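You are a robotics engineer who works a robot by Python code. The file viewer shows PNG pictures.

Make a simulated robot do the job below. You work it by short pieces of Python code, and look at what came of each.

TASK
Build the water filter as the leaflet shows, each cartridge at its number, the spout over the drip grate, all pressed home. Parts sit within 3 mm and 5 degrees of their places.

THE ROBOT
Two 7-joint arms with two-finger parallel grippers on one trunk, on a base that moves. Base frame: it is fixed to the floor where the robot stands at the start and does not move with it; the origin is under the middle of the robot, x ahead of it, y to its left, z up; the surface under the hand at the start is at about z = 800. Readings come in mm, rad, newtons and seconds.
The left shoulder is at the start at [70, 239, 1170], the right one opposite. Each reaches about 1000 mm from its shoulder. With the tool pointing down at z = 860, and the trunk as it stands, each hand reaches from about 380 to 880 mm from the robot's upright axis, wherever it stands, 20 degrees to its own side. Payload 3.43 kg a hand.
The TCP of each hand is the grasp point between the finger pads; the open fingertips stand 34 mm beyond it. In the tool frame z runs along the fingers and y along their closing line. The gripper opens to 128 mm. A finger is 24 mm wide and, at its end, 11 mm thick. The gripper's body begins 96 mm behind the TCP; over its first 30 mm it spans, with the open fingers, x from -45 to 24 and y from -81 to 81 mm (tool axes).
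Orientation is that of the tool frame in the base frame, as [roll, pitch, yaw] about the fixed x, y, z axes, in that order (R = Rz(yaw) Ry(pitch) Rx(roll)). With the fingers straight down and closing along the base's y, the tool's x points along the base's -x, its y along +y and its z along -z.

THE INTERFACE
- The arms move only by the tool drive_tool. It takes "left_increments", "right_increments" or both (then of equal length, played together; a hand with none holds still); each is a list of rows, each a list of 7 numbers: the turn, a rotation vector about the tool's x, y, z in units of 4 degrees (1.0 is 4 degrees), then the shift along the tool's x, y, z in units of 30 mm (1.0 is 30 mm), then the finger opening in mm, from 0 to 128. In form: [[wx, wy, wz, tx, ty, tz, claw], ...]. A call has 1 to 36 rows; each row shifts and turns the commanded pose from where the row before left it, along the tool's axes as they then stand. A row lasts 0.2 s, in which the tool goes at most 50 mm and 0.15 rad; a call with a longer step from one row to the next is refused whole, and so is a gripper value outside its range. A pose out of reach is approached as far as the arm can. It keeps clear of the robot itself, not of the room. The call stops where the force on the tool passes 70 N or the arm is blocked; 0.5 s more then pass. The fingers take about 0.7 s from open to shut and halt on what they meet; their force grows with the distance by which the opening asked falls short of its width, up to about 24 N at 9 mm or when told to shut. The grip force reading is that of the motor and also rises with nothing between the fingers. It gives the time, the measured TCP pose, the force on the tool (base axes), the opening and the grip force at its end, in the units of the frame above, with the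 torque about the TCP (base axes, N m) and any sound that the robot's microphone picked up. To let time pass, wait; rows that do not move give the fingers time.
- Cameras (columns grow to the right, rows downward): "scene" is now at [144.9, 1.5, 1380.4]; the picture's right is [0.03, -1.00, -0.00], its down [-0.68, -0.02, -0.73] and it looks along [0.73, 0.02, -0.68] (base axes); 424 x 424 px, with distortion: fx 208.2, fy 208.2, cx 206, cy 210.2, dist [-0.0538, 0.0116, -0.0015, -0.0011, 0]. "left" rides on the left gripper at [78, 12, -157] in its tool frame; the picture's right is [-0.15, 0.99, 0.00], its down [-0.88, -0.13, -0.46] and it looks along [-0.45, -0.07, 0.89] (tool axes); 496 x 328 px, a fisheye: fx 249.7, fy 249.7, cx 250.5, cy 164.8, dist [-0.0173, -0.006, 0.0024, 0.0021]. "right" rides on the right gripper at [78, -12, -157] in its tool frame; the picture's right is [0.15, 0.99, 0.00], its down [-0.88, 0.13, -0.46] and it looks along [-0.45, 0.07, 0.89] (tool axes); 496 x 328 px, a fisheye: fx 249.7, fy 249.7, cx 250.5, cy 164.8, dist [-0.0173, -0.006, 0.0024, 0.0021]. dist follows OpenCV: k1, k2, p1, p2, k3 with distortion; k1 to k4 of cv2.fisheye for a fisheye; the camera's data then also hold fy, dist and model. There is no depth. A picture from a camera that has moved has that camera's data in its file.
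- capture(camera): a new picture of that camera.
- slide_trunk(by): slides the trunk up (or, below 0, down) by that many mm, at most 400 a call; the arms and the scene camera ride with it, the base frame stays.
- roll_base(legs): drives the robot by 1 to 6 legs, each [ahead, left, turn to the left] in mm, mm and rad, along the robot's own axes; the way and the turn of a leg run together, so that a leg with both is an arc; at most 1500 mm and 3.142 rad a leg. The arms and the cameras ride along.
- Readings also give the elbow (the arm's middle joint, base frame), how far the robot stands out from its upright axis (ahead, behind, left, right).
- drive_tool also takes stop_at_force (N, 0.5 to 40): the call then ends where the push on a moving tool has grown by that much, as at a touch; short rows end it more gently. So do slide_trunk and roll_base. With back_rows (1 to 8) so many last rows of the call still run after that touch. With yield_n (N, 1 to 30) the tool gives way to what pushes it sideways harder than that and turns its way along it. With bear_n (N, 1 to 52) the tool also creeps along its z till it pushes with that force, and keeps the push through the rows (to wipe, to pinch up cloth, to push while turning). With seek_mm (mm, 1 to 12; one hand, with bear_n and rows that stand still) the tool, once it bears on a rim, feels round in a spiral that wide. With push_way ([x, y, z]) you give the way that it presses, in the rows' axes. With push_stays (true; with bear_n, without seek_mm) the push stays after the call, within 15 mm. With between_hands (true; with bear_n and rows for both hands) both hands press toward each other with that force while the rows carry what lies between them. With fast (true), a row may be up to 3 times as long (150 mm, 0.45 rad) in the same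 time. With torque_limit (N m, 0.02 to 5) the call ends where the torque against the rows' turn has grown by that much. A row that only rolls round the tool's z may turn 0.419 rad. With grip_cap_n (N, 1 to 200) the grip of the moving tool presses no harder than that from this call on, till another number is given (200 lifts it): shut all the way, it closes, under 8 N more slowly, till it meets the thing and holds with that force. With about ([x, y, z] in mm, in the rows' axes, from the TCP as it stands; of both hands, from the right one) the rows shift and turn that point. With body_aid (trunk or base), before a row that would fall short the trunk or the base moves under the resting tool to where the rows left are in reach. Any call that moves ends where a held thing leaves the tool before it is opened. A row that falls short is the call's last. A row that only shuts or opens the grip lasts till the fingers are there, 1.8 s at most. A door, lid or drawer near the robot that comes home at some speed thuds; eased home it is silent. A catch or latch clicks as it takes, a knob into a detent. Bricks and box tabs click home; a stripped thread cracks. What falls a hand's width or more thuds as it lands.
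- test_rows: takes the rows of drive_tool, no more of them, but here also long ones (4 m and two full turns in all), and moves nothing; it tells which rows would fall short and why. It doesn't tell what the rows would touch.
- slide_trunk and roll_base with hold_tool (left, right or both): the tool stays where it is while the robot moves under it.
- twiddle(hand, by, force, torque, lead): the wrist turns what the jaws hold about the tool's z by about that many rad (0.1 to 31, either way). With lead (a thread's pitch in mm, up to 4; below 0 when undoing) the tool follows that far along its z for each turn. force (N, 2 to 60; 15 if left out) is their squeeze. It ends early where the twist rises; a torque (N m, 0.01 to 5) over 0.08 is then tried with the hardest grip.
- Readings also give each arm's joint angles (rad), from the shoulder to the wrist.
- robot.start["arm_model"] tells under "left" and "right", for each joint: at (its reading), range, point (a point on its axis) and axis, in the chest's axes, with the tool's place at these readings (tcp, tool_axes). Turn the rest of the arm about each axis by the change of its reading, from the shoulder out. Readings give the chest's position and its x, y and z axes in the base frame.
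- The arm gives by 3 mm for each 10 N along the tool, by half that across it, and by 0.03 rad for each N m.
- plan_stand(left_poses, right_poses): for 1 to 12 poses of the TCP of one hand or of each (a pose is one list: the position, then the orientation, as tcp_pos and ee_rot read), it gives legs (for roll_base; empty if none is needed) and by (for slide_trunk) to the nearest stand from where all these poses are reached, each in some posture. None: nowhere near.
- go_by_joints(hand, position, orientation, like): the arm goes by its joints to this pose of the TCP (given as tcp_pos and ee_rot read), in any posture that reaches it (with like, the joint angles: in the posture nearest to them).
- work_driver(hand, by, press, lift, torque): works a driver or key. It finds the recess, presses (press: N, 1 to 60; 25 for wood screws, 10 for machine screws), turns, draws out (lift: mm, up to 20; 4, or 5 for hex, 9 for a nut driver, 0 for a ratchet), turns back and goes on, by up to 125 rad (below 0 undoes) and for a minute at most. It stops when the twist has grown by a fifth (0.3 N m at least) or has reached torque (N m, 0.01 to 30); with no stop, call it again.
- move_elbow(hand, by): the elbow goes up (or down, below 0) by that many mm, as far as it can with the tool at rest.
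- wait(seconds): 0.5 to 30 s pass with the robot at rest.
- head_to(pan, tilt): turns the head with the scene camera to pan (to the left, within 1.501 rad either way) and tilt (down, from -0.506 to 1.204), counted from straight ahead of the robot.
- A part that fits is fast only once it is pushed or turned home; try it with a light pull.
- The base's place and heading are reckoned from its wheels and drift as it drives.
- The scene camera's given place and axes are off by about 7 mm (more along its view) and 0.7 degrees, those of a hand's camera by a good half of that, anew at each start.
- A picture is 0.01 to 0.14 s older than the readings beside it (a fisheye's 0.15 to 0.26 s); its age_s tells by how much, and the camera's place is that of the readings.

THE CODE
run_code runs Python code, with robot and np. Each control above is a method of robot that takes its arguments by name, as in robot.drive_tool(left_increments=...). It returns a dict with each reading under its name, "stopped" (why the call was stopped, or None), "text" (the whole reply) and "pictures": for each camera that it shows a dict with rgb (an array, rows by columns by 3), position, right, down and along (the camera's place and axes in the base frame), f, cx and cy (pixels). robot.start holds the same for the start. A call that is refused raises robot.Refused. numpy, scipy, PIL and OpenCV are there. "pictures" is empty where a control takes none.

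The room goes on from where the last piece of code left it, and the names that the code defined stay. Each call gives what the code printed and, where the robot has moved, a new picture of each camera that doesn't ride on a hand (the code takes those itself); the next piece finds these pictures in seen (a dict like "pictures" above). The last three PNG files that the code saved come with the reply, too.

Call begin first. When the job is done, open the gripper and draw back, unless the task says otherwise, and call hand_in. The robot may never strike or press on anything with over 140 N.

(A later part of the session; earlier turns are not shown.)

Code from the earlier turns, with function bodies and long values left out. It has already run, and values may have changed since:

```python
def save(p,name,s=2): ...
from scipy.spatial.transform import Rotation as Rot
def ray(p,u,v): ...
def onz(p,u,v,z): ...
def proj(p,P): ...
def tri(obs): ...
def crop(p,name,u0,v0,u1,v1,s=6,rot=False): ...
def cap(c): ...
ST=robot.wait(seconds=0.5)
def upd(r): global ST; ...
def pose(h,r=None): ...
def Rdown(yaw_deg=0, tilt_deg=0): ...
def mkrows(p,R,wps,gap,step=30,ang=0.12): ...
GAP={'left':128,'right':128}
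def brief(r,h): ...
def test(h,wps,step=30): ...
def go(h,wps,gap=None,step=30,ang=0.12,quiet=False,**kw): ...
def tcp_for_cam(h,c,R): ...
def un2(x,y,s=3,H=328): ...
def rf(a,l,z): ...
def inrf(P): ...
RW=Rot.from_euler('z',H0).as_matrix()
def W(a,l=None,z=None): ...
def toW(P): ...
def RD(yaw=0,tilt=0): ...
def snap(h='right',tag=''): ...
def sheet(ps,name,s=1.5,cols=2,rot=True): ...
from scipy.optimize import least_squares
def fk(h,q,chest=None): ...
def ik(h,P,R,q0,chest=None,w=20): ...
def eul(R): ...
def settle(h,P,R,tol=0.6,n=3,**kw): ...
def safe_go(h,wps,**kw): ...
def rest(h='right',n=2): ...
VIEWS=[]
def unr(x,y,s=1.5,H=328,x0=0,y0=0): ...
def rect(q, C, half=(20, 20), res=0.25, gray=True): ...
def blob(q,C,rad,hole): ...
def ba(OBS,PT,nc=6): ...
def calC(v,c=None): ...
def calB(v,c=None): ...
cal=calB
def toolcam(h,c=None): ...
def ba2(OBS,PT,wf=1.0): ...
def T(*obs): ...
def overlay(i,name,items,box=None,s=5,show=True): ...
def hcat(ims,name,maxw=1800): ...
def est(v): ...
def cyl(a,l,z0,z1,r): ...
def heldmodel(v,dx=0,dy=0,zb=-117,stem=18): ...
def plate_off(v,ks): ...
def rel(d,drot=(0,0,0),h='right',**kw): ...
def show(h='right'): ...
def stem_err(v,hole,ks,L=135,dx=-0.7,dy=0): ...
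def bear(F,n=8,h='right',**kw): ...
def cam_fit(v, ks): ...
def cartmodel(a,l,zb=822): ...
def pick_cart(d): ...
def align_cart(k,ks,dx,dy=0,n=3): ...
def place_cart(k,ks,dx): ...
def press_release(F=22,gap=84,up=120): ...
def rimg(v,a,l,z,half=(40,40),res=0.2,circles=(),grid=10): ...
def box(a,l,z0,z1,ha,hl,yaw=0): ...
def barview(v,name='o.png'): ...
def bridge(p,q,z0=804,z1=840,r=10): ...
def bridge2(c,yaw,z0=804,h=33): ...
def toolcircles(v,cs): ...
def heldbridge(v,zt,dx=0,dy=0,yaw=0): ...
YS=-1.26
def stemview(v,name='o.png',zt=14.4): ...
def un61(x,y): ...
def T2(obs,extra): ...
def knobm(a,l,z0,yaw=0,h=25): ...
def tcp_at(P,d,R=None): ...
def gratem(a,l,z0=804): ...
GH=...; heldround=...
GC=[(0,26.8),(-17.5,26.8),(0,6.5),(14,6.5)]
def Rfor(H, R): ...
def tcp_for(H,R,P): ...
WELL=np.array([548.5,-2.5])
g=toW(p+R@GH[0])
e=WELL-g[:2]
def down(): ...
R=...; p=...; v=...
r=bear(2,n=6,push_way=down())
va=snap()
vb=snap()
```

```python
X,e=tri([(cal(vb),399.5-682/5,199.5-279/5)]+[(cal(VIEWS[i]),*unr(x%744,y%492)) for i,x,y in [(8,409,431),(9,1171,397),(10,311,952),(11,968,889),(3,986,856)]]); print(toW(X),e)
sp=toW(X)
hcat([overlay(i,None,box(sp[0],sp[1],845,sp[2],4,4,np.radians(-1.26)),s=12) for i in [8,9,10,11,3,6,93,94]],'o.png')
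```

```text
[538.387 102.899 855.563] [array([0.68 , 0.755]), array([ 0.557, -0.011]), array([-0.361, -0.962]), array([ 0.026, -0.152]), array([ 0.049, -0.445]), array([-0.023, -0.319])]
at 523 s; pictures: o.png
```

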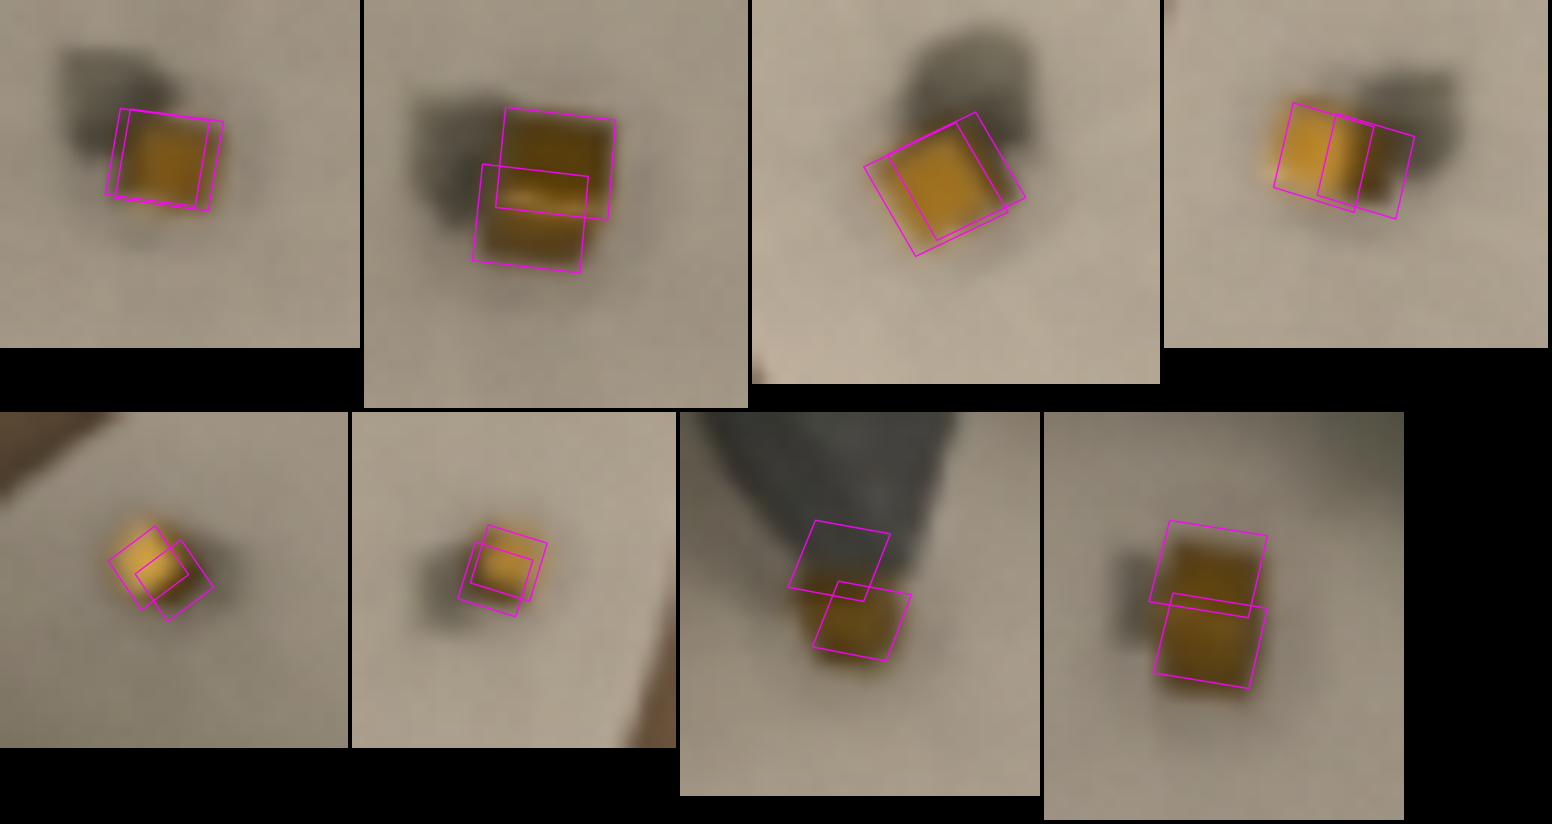

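```python
SPN=np.array([538.0,102.8])
cK=np.array([507.2,-184.5]); yK=4
RK=RD(90+yK,10)
GAP['right']=48
safe_go('right',[(W(495,80,990),RD(0,12)),(W(490,-100,990),RD(20,10)),(tcp_at([*cK,950],27,RK),RK)],quiet=True); rest()
go('right',[(tcp_at([*cK,862],27,RK),RK)],quiet=True,step=10,stop_at_force=3); rest(); show()
v=snap(); p,R=est(v); print(toW(p+27*R[:,2]),ST['right_joint angles'])
def knobm(a,l,z0,yaw=0):
    y=np.radians(yaw); return [('c',a,l,z0,10),('c',a,l,z0+26,9)]+box(a,l,z0+16,z0+24.5,18,5,y)[1:]+box(a,l,z0+16,z0+24.5,5,18,y)[1:]
hcat([overlay(v,None,knobm(*cK,804,yK),s=10)]+[overlay(i,None,knobm(*cK,804,yK),s=8) for i in [55,58,61]]+[rimg(u,*cK,828.5,half=(25,25),res=0.125) for u in (v,55,58)],'o.png')
```

```text
W [ 506.259 -189.505  888.1  ] F [-0.025 -0.097  0.3  ] M [ 0.008  0.029 -0.01 ] gap 47.7 tilt [-0.011  0.178] | None []
[ 506.764 -185.135  860.686] [1.681, 1.41, -1.862, 2.255, 1.548, -1.26, -0.482]
at 533 s; pictures: scene, o.png
```

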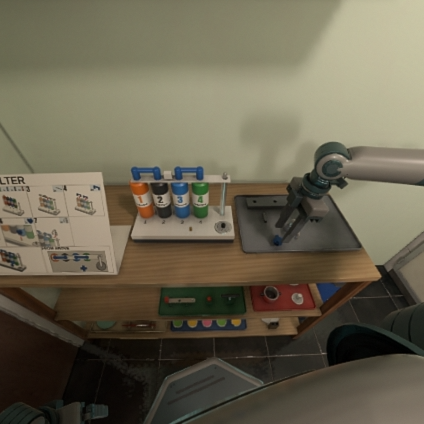

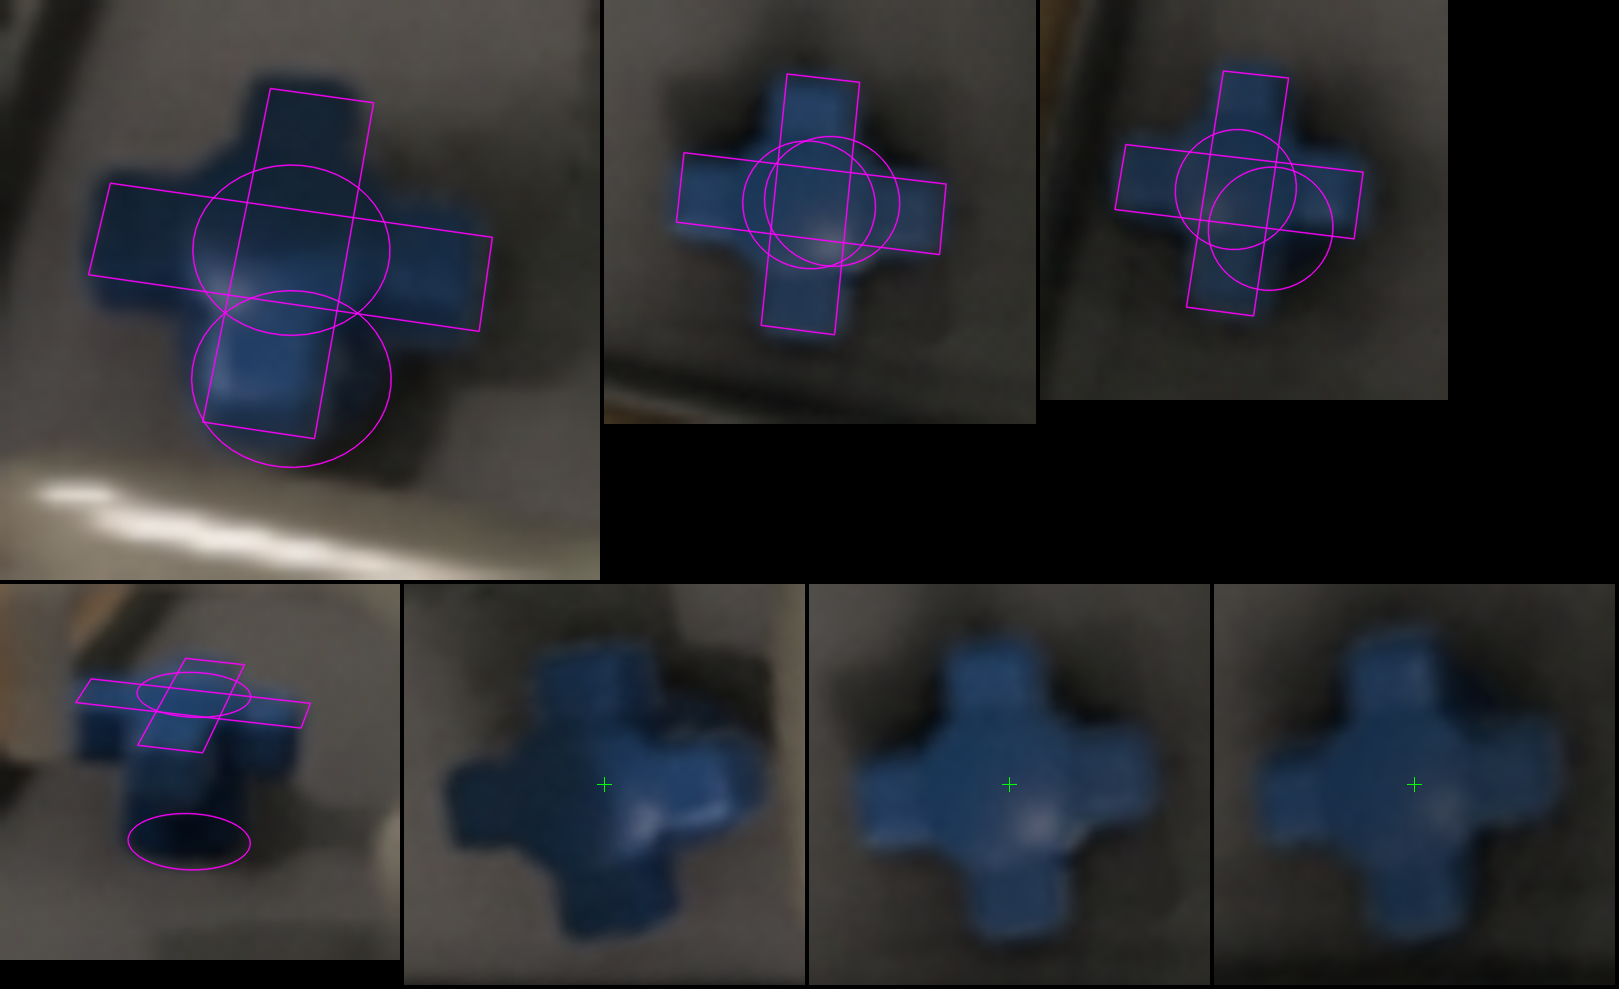

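```python
cK=np.array([506.7,-183.5]); yK=6; RK=RD(90+yK,10)
g=toW(p+27*R[:,2]); d=cK-g[:2]; pm=toW(pose('right')[0])
go('right',[(W(pm[0]+d[0],pm[1]+d[1],872),RK)],quiet=True,step=5,stop_at_force=3); rest(); v=snap(); p,R=est(v); g=toW(p+27*R[:,2]); print(g)
d=cK-g[:2]
r=rel([d[0]*0.7,d[1]*0.7,824.5-g[2]],step=2,stop_at_force=2.5); rest(); show()
v0=snap(); p,R=est(v0); print(toW(p+27*R[:,2]))
if not r['stopped']:
    GAP['right']=20; rest(n=4); show(); v1=snap()
    p,R=est(v1); KH=[R.T@(W(*cK,804)-p),R.T@np.array([0,0,1.])]; print(KH)
    rel([0,0,70],step=5,stop_at_force=8); rest(); show(); v2=snap()
    def heldknob(v,H,yaw=0):
        p,R=est(v); c,ax=H; e2=np.array([np.sin(yaw),np.cos(yaw),0]); e2=e2-ax*(ax@e2); e2/=np.linalg.norm(e2); e1=np.cross(e2,ax)
        out=heldround(v,H,[(0,10),(26,9)])
        for ha,hl in [(18.3,5),(5,18.3)]:
            out.append(('p',toW(p+np.array([c+ax*24.5+e1*x+e2*y for x,y in [(ha,hl),(ha,-hl),(-ha,-hl),(-ha,hl),(ha,hl)]])@R.T)))
        return out
    hcat([overlay(u,None,heldknob(u,KH),s=9) for u in (v0,v1,v2)],'o.png',maxw=2000)
```

```text
[ 507.527 -182.449  845.478]
W [ 506.814 -189.754  850.2  ] F [-0.728 -0.016 -0.5  ] M [ 0.005  0.019 -0.04 ] gap 47.7 tilt [-0.018  0.17 ] | None []
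[ 506.386 -184.945  823.805]
W [ 506.473 -189.871  850.1  ] F [-0.657 -0.138  0.8  ] M [-0.019  0.005  0.01 ] gap 36.8 tilt [-0.013  0.171] | None []
[array([ 1.892, -0.181, 46.378]), array([-0.17 , -0.005, -0.985])]
W [ 506.115 -187.296  920.1  ] F [-0.555  0.249 -0.2  ] M [ 0.014 -0.024  0.   ] gap 36.8 tilt [-0.013  0.171] | None []
at 543 s; pictures: scene, o.png
```

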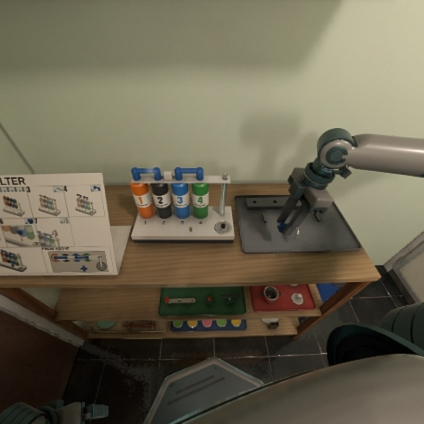

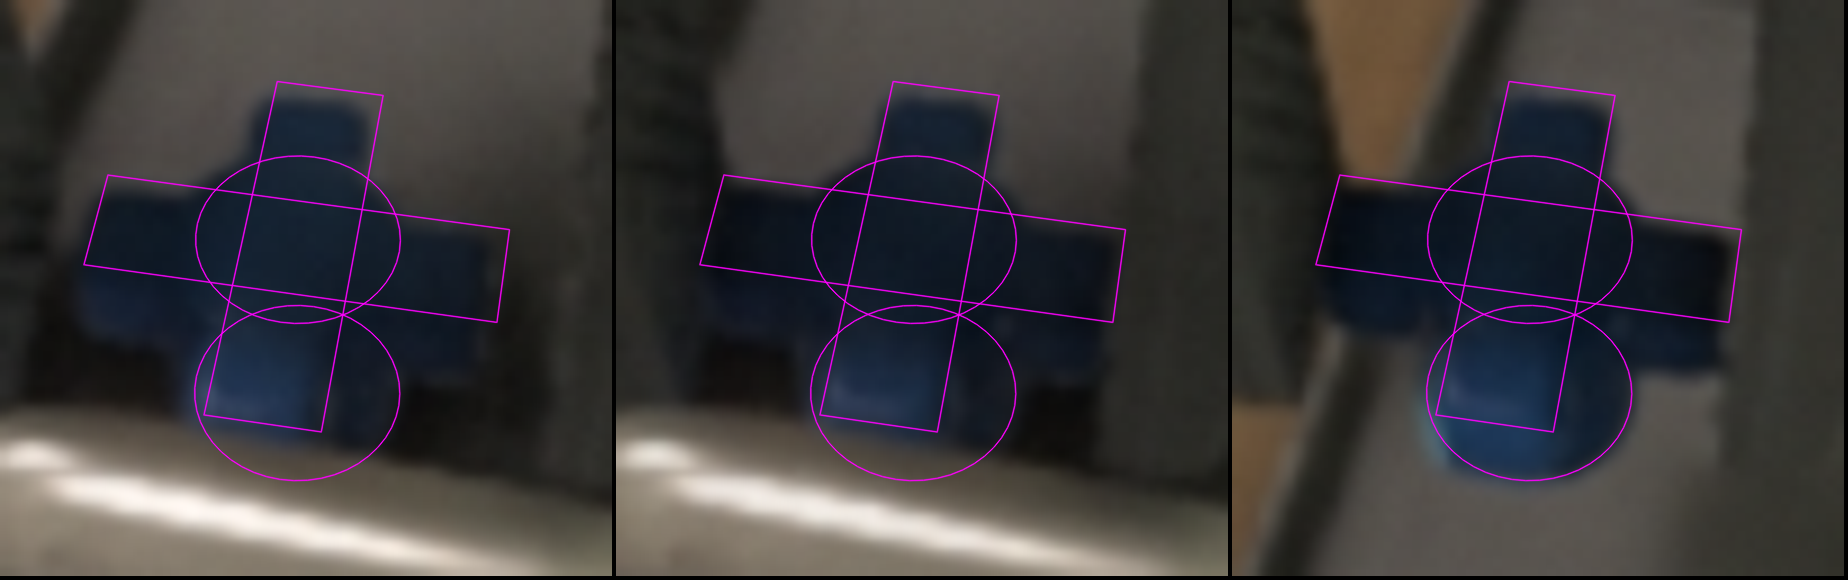

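```python
KH[0]=np.array([2.5,-0.2,46.4])
RP=Rfor(KH,RD(YS,10))
safe_go('right',[(W(495,-170,990),RK),(W(490,-40,990),RD(30,10)),(W(495,100,980),RP),(tcp_for(KH,RP,[*SPN,895]),RP)],quiet=True); rest(n=3)
v1=snap(); p,R=est(v1); print(toW(p+R@KH[0]),plate_off(v1,[6,7]))
go('right',[(tcp_for(KH,RP,[*SPN,864]),RP)],quiet=True,step=5,stop_at_force=3); rest(n=3); show()
v=snap(); p,R=est(v); print(toW(p+R@KH[0]),(R@KH[1])@RW,plate_off(v,[6,7]))
SPB=box(*SPN,845,855.5,4,4,np.radians(YS))
hcat([overlay(u,None,heldknob(u,KH)+SPB,box=(210,90,310,180),s=9) for u in (v1,v)],'o.png',maxw=1900)
```

```text
[538.811 103.974 892.834] []
W [534.759 103.06  909.9  ] F [ 0.56   0.163 -1.2  ] M [-0.007  0.012  0.03 ] gap 36.8 tilt [ 0.171 -0.012] | None []
[540.641 101.888 864.036] [-0.     0.004  1.   ] []
at 551 s; pictures: scene, o.png
```

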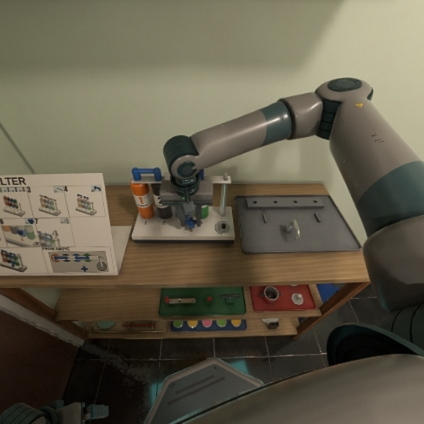

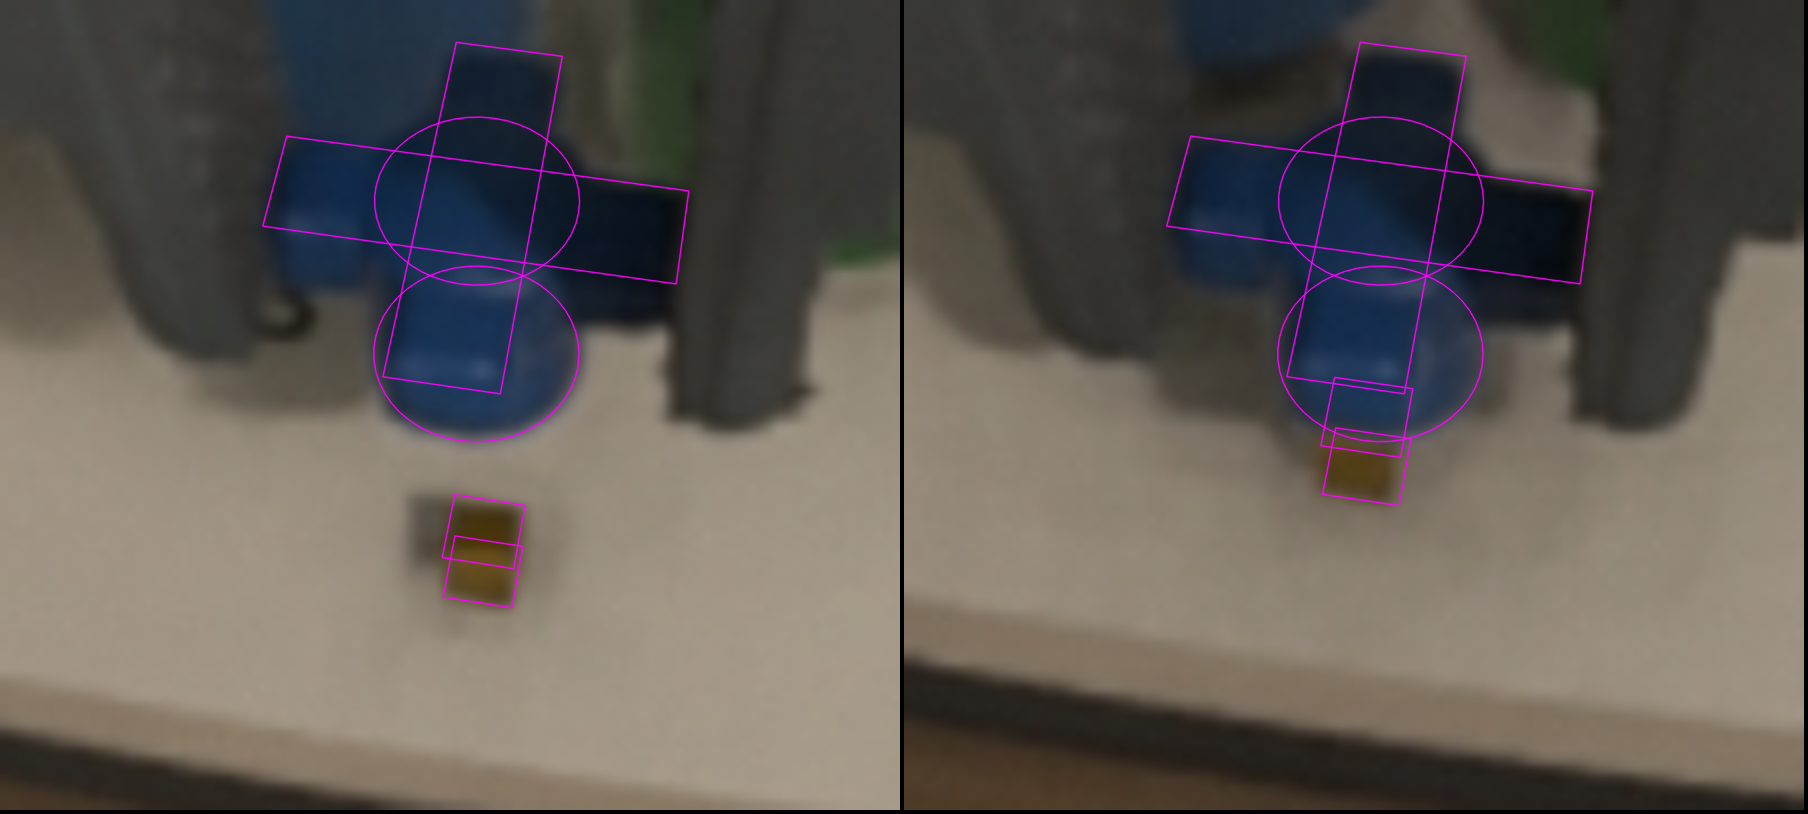

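```python
def servo(H,tgt,n=4,tol=0.6,dz=-1.0,gain=0.7):
    for i in range(n):
        v=snap(); p,R=est(v); g=toW(p+R@H[0]); e=np.array(tgt)-g[:2]; print(g,e)
        if np.linalg.norm(e)<tol or i==n-1: break
        rel([e[0]*gain,e[1]*gain,dz],step=3); rest(n=2)
    return v,e
v,e=servo(KH,SPN+[0,0.2],dz=-1.3)
r=rel([e[0]*0.5,e[1]*0.5,-20],step=1.0,stop_at_force=4); show()
v2=snap(); p,R=est(v2); print(toW(p+R@KH[0]),(R@KH[1])@RW)
hcat([overlay(u,None,heldknob(u,KH)+SPB,box=(210,90,310,180),s=9) for u in (v,v2)],'o.png',maxw=1900)
```

```text
[540.641 101.888 864.036] [-2.641  1.112]
[539.147 101.922 862.965] [-1.147  1.078]
[537.21  102.776 861.894] [0.79  0.224]
[538.538 102.897 861.271] [-0.538  0.103]
right t 558.7 pos [476.2 106.6 890.6] rot [-3.14   0.169 -2.909] F [-3.3, -0.8, 0.9] M [0.19, 0.1, -0.02] gap 36.8 gf 24.3 elb [572.9, -202.6, 1214.3] stop stopped in row 20 (right hand): the force on the tool changed by as much as was asked; the commanded pose now lies on the row's line, as far along as the tool got
    ["right joints allow a turn about the tool's z of: [1.047, -4.887]", 'heard: snap', "stopped in row 20 (right hand): the force on the tool changed by as much as was asked; the commanded pose now lies on the row's line, as far along as the tool got"]
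W [530.448 103.572 890.6  ] F [-3.395  0.065  0.9  ] M [ 0.209  0.048 -0.02 ] gap 36.8 tilt [ 0.168 -0.006] | stopped in row 20 (right hand): the force on the tool changed by as much as was asked; the commanded pose now lies on the row's line, as far along as the tool got ['heard: snap']
[536.647 103.237 844.532] [ 0.002 -0.003  1.   ]
at 559 s; pictures: scene, o.png
```

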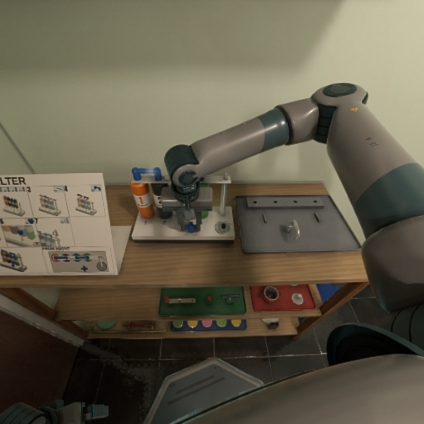

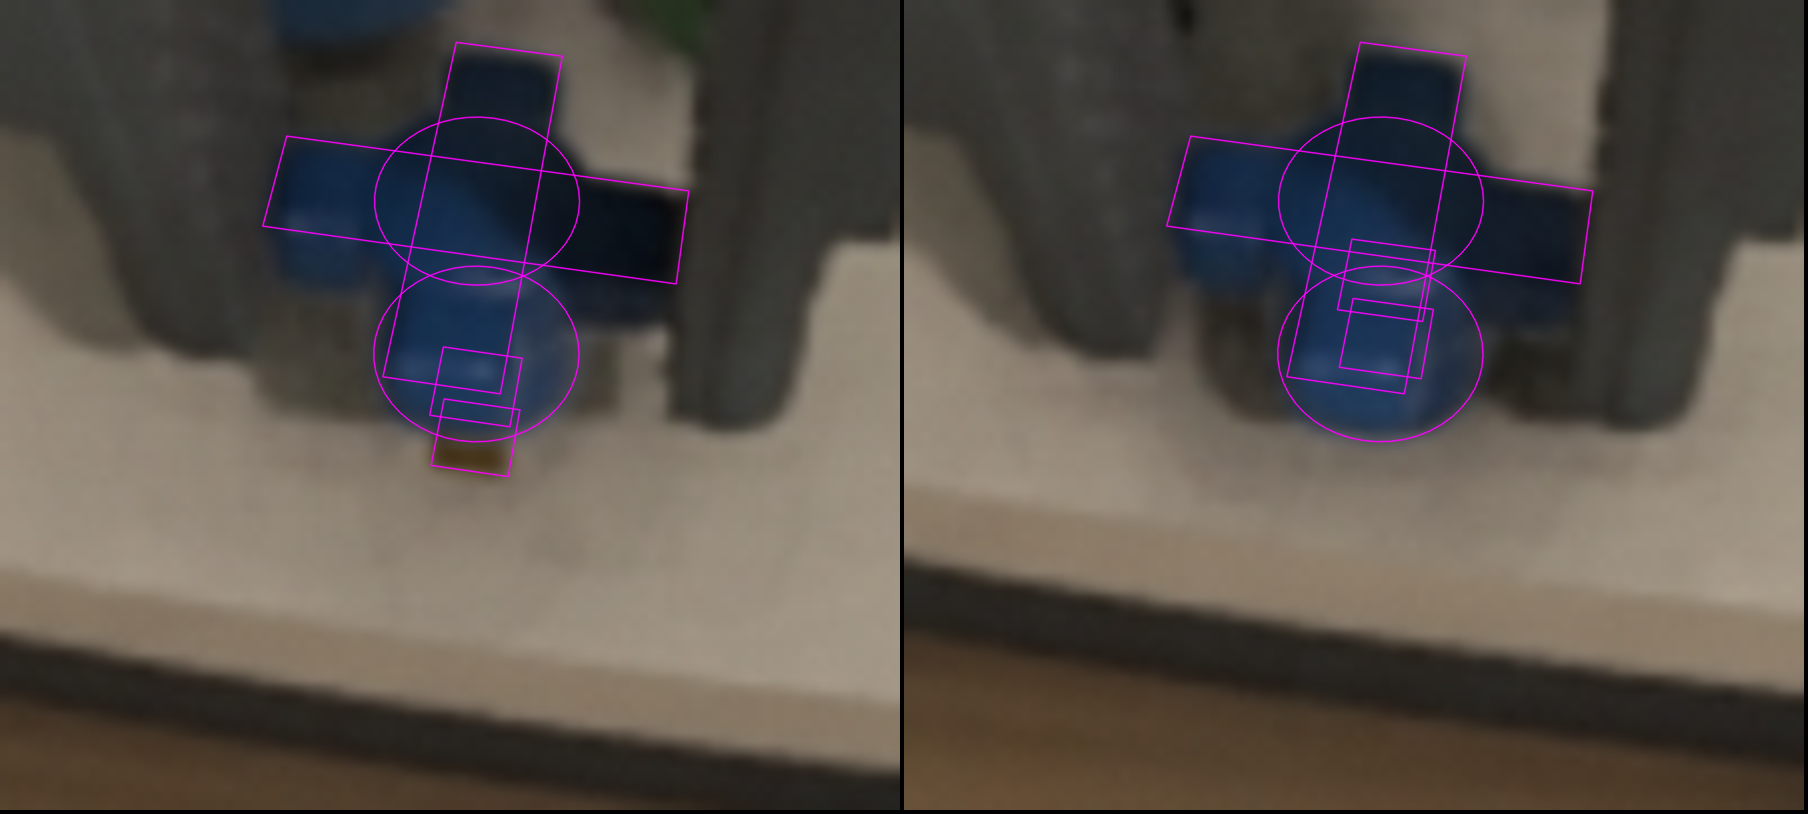

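```python
r=bear(12,n=6,push_way=down()); r=bear(2,n=5,push_way=down())
GAP['right']=56; rest(n=3); show()
rel([-12,0,70],step=8,stop_at_force=5); show()
GAP['right']=100
rest(n=3); vk=snap(); crop(vk,'a.png',120,20,400,200,4,rot=True)
safe_go('right',[(W(490,60,990),RD(0,12)),(W(500,-120,1000),RD(20,5))],quiet=True)
SV=[]
for P,Rq in [(W(560,-227,940),RD(0)),(W(535,-227,930),RD(90)),(W(535,-260,905),RD(90,45)),(W(535,-227,960),RD(90))]:
    safe_go('right',[(P,Rq)],quiet=True); rest(n=3); print(len(VIEWS),toW(pose('right')[0])); SV.append(snap())
def spoutm(a,l,z0=804,yaw=0,reach=58,H=64,out=36,hc=28):
    d=np.array([-np.cos(np.radians(yaw)),-np.sin(np.radians(yaw))]); t=np.array([a,l])+d*reach
    return cyl(a,l,z0,z0+hc,11)+[('p',[[a,l,z0],[a,l,z0+H],[*t,z0+H],[*t,z0+out]]),('c',*t,z0+out,5.5)]
hcat([overlay(u,None,spoutm(560,-227),s=6) for u in SV[:3]+[VIEWS[i] for i in (55,56,61)]],'o.png')
```

```text
W [530.473 103.669 890.5  ] F [-5.049 -0.327 11.7  ] M [0.125 0.081 0.02 ] gap 36.8 tilt [ 0.168 -0.007] | None []
W [530.544 103.547 890.5  ] F [-4.836  1.271  1.4  ] M [ 0.17   0.059 -0.03 ] gap 36.8 tilt [ 0.168 -0.007] | None []
W [530.203 103.43  890.8  ] F [0.244 0.143 0.   ] M [ 0.012  0.007 -0.01 ] gap 56.0 tilt [ 0.168 -0.007] | None []
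W [521.19 102.18 961.6 ] F [ 0.209 -0.779  0.3  ] M [-0.009  0.044 -0.01 ] gap 56.0 tilt [ 0.168 -0.007] | None []
108 [ 558.87  -227.733  941.6  ]
109 [ 537.767 -227.77   928.7  ]
110 [ 532.887 -262.47   904.1  ]
111 [ 535.135 -226.769  962.3  ]
at 582 s; pictures: scene, a.png, o.png
```

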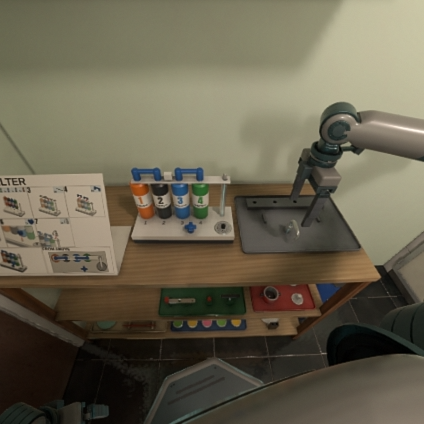

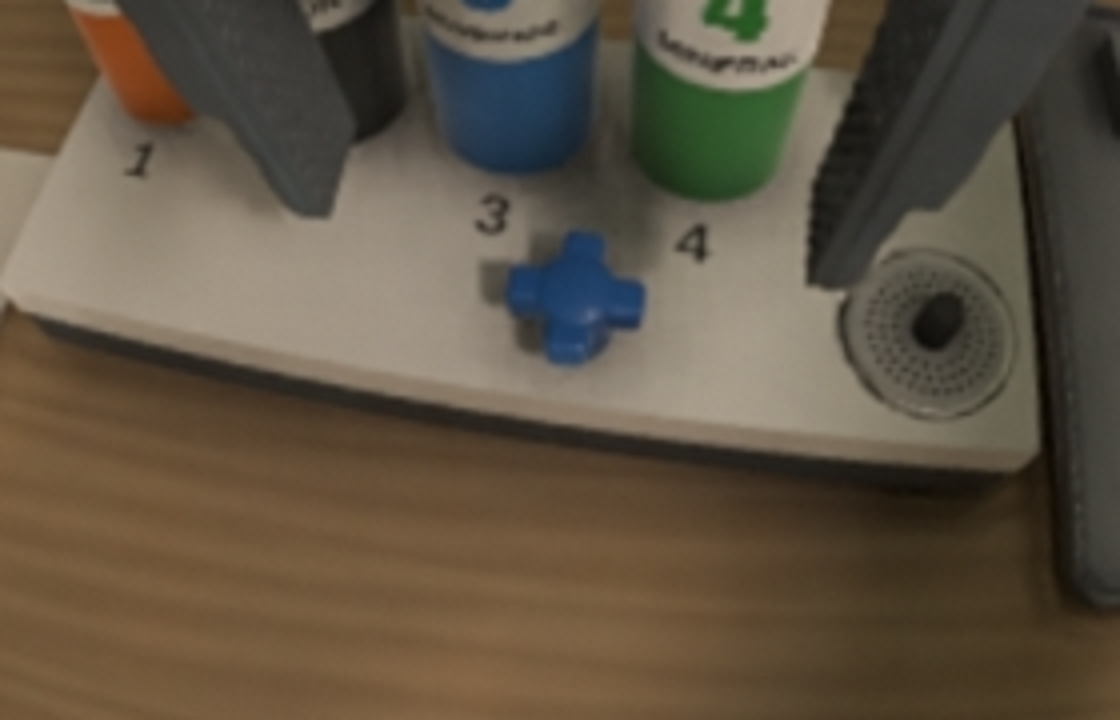

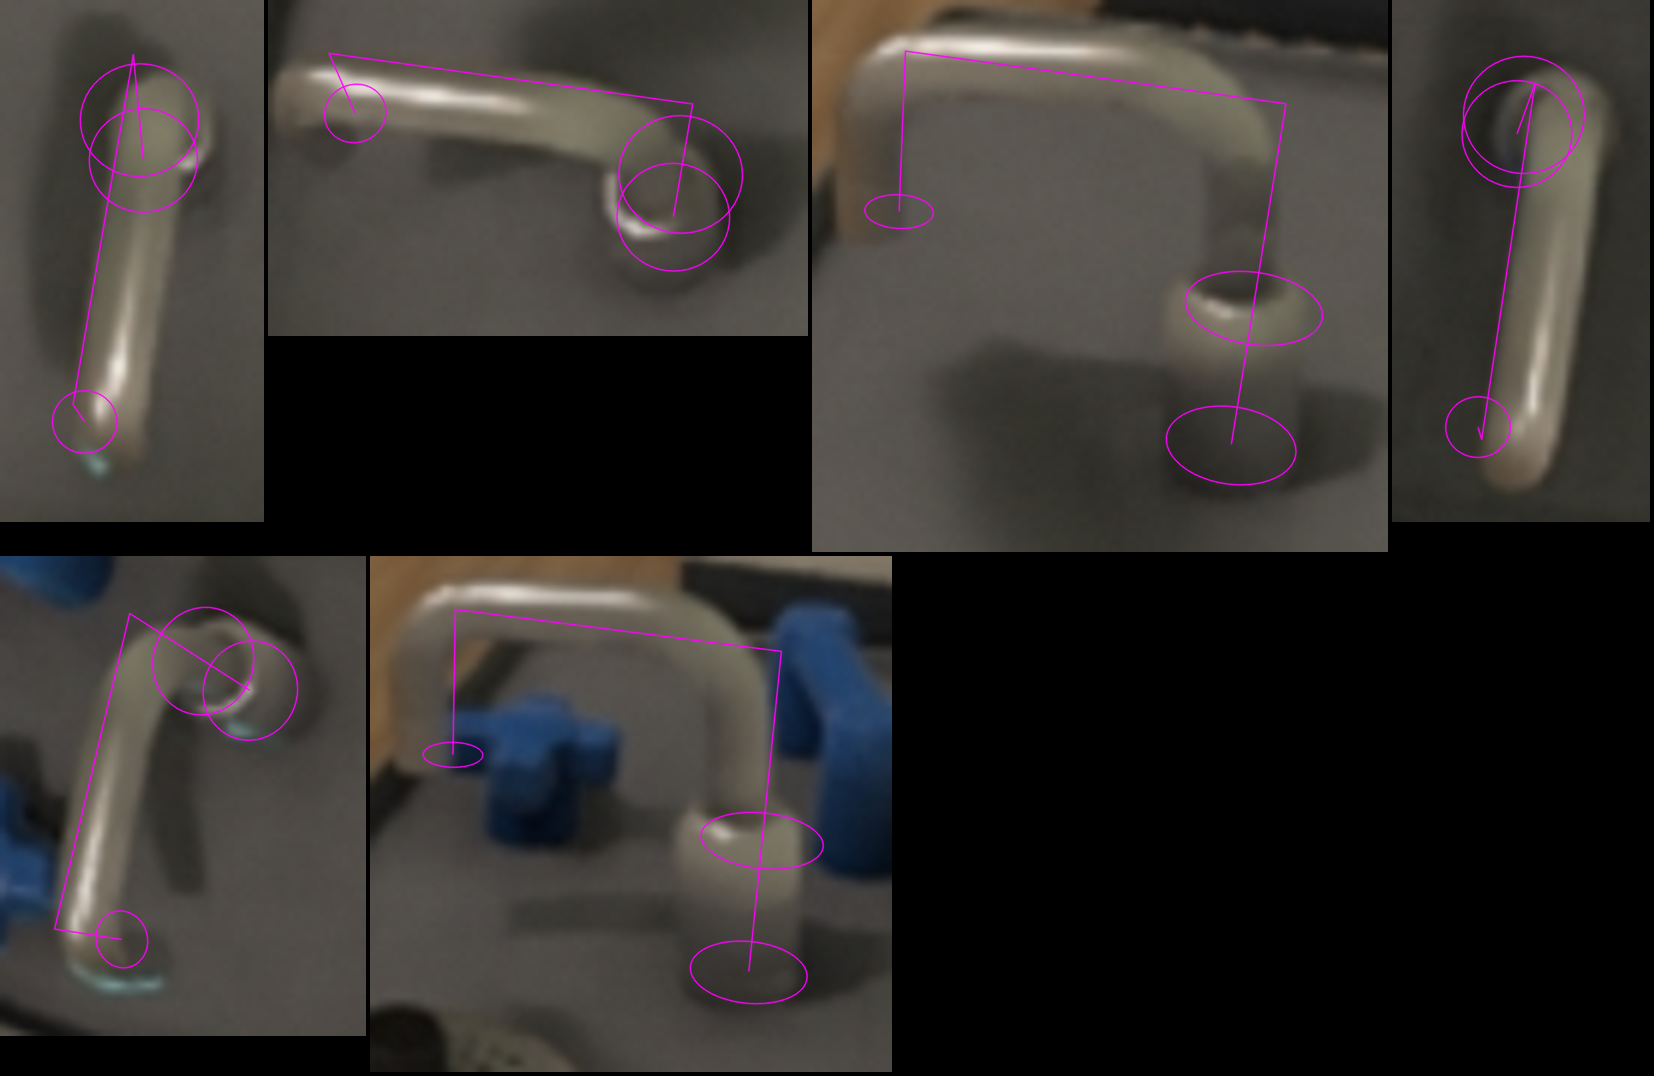

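```python
def boxof(v,items):
    q=cal(v); al=[]
    for it in items:
        if it[0]=='c':
            _,a,l,z,r=it; th=np.linspace(0,2*np.pi,49); al.append(proj(q,W(np.c_[a+r*np.cos(th),l+r*np.sin(th),np.full(49,z)])))
        else: al.append(proj(q,W(np.array(it[1],float))))
    al=np.vstack(al); return (int(al[:,0].min()-10),int(al[:,1].min()-10),int(al[:,0].max()+10),int(al[:,1].max()+10))
SVV=SV[:3]+[VIEWS[i] for i in (55,56,61)]
org=[(0,0),(268,0),(812,0),(1392,0),(0,556),(370,556)]
picks=[[(147,200),(128,330),(115,420)],[(330,96),(430,103),(560,117),(620,133)],[(867,200),(872,120),(930,64),(1100,68),(1160,82),(1220,125),(1242,180),(1241,270)],[(1563,200),(1540,350),(1521,440)],[(135,700),(110,820),(92,920)],[(416,740),(418,670),(480,613),(650,620),(718,662),(738,740),(738,800)]]
ends={'bot':[(1,665,243),(2,1228,452),(5,740,970)],'out':[(2,866,226),(5,416,762),(4,138,962)]}
def topix(i,x,y):
    b=boxof(SVV[i],spoutm(560,-227)); return np.array([b[2]-0.5-(x-org[i][0])/6,b[3]-0.5-(y-org[i][1])/6])
PK=[np.array([topix(i,*xy) for xy in pk]) for i,pk in enumerate(picks)]
EN={k:[(i,topix(i,x,y)) for i,x,y in v_] for k,v_ in ends.items()}
def centreline(H,reach,r1,r2,out):
    t=np.linspace(0,np.pi/2,20)
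    P=[np.c_[np.zeros(30),np.linspace(0,H-r1,30)],np.c_[r1-r1*np.cos(t),H-r1+r1*np.sin(t)],np.c_[np.linspace(r1,reach-r2,30),np.full(30,H)],np.c_[reach-r2+r2*np.sin(t),H-r2+r2*np.cos(t)],np.c_[np.full(20,reach),np.linspace(H-r2,out,20)]]
    P=np.vstack(P); return np.c_[-P[:,0],np.zeros(len(P)),P[:,1]]
def spose(x): return np.array(x[:3]),Rot.from_euler('ZYX',x[3:6],degrees=True).as_matrix()
def d2c(pts,c):
    a=c[:-1];b=c[1:];d=b-a;L=(d**2).sum(1)+1e-9;out=[]
    for p in pts:
        t=np.clip(((p-a)*d).sum(1)/L,0,1); out.append(np.linalg.norm(a+t[:,None]*d-p,axis=1).min())
    return np.array(out)
QS=[cal(v) for v in SVV]
def fres(x):
    o,Rs=spose(x); C=W(o+centreline(*x[6:])@Rs.T); r=[]
    for q,pk in zip(QS,PK): r+=list(d2c(pk,proj(q,C)))
    for i,uv in EN['bot']: r+=list(0.5*(proj(QS[i],C[0])-uv))
    for i,uv in EN['out']: r+=list(0.5*(proj(QS[i],C[-1])-uv))
    return np.r_[r,(x[2]-805)*0.5]
s=least_squares(fres,[559,-230,805,0,-5,0,66,58,18,12,40]); XS=s.x; print(XS,np.sqrt(np.mean(s.fun**2)))
def spout_items(o,Rs,shape,toWf=lambda P:P):
    C=centreline(*shape); th=np.linspace(0,2*np.pi,49); it=[('p',toWf(o+C@Rs.T))]
    for z,r in [(0,11.5),(25,11.5),(38,5.7)]: it.append(('p',toWf(o+np.c_[r*np.cos(th),r*np.sin(th),np.full(49,z)]@Rs.T)))
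    it.append(('p',toWf(o+np.c_[-shape[1]+5.7*np.cos(th),5.7*np.sin(th),np.full(49,shape[4])]@Rs.T)))
    return it
hcat([overlay(u,None,spout_items(*spose(XS),XS[6:]),s=6) for u in SVV+[SV[3]]],'o.png')
```

```text
[ 559.162 -231.978  805.789   -0.102   -4.697    1.444   68.669   58.057
   18.425   18.164   39.437] 0.40155417412555455
at 582 s; pictures: o.png
```

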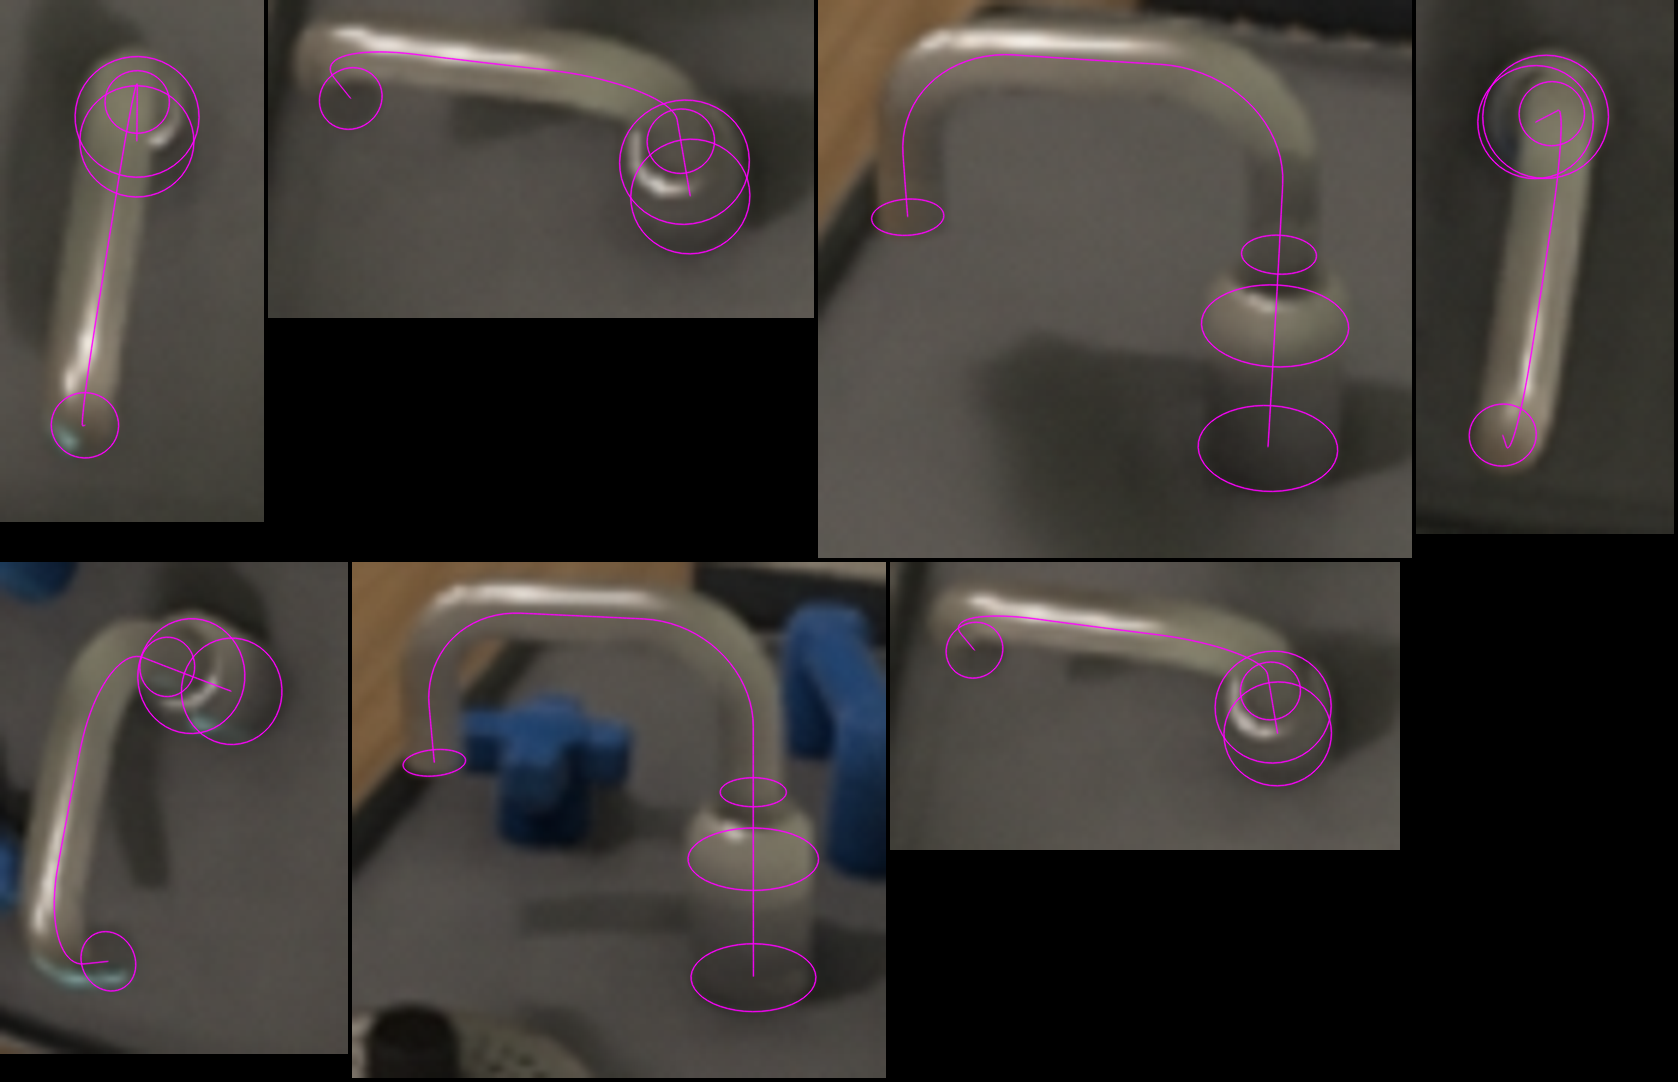

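```python
oS,RS=spose(XS)
RSg=RW@Rot.from_euler('ZYX',[XS[3],XS[4],0.7],degrees=True).as_matrix()@np.diag([-1.,1,-1])
Pg=oS+RS@np.array([-4,0,67.])
print(Pg,RSg[:,2]@RW)
GAP['right']=32
safe_go('right',[(W(Pg+[-6,0,75]),RSg)],quiet=True); rest()
go('right',[(W(Pg+[-4,0,48]),RSg)],quiet=True,step=8,stop_at_force=3); rest(); show()
v=snap(); p,R=est(v); print(toW(p)-Pg)
e=Pg+[-4,0,48]-toW(p)
r=rel(e+[4,0,-48],step=3,stop_at_force=2.5); rest(); show()
v0=snap(); p,R=est(v0); print(toW(p)-Pg,R[:,2]@RW)
hcat([overlay(u,None,spout_items(oS,RS,XS[6:]),s=7) for u in (v,v0)],'o.png')
```

```text
[ 549.688 -233.649  872.215] [ 0.082  0.012 -0.997]
W [ 546.997 -232.781  922.1  ] F [-0.407  0.417 -1.1  ] M [-0.012  0.034  0.03 ] gap 31.6 tilt [0.079 0.018] | None []
[-1.885  0.38  49.04 ]
W [ 548.967 -234.333  871.6  ] F [ 0.168 -0.148 -0.2  ] M [ 0.014 -0.024 -0.02 ] gap 31.6 tilt [0.079 0.018] | None []
[-0.391 -1.245 -1.19 ] [ 0.079  0.017 -0.997]
at 593 s; pictures: scene, o.png
```

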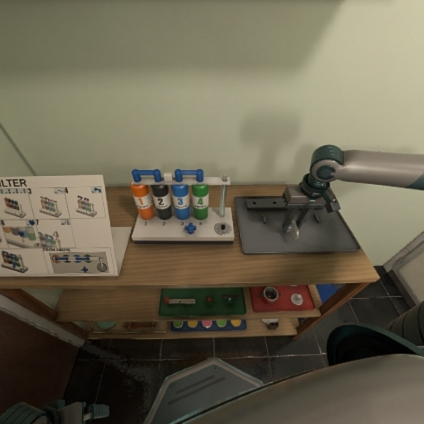

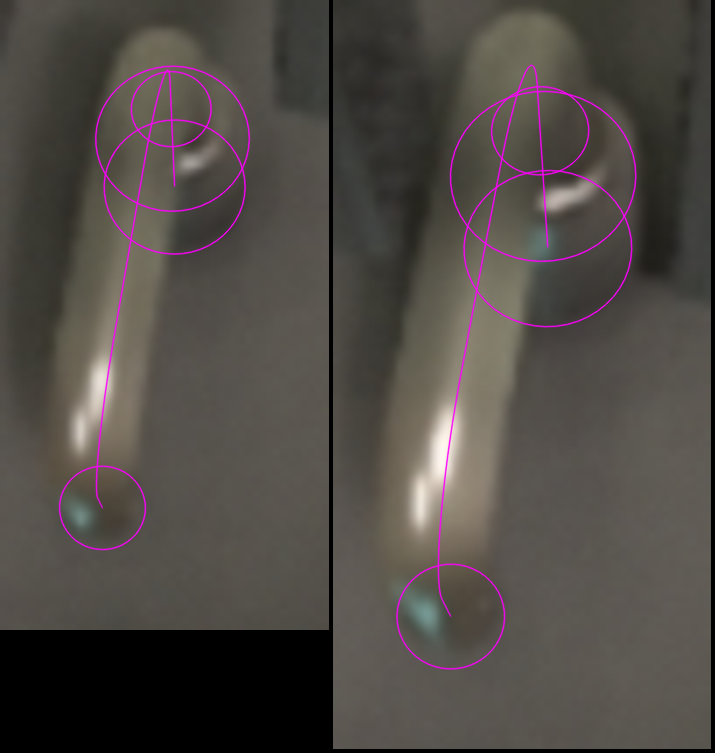

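```python
rel([0.2,1.2,1.2]); rest()
GAP['right']=0; rest(n=5); show(); v1=snap(); p,R=est(v1)
SH_o=R.T@(W(oS)-p); SH_R=R.T@RW@RS; print(SH_o,Rot.from_matrix(SH_R@np.diag([-1.,1,-1])).as_rotvec(degrees=True))
r=rel(list(RS[:,2]*12),step=1.5,stop_at_force=6); show()
if not r['stopped']:
    r=rel(list(RS[:,2]*35),step=4,stop_at_force=6); rest(); show()
v2=snap()
def heldspout(v,o,Rs):
    p,R=est(v); return spout_items(o,Rs,XS[6:],lambda P:toW(p+P@R.T))
hcat([overlay(u,None,heldspout(u,SH_o,SH_R),s=7) for u in (v1,v2)],'o.png')
crop(v2,'a.png',130,20,380,220,4,rot=True)
```

```text
W [ 548.839 -232.852  873.3  ] F [ 0.214 -0.366  0.7  ] M [-0.019  0.005  0.01 ] gap 10.5 tilt [0.079 0.016] | None []
[-4.889  0.148 67.45 ] [-0.495 -0.189  0.164]
W [ 547.643 -233.468  883.8  ] F [ 1.048  0.448 -0.4  ] M [ 0.075 -0.03  -0.01 ] gap 10.5 tilt [0.079 0.018] | None []
W [ 545.974 -233.133  919.   ] F [-0.688  1.318  0.2  ] M [ 0.012  0.007 -0.01 ] gap 10.5 tilt [0.079 0.018] | None []
at 600 s; pictures: scene, o.png, a.png
```

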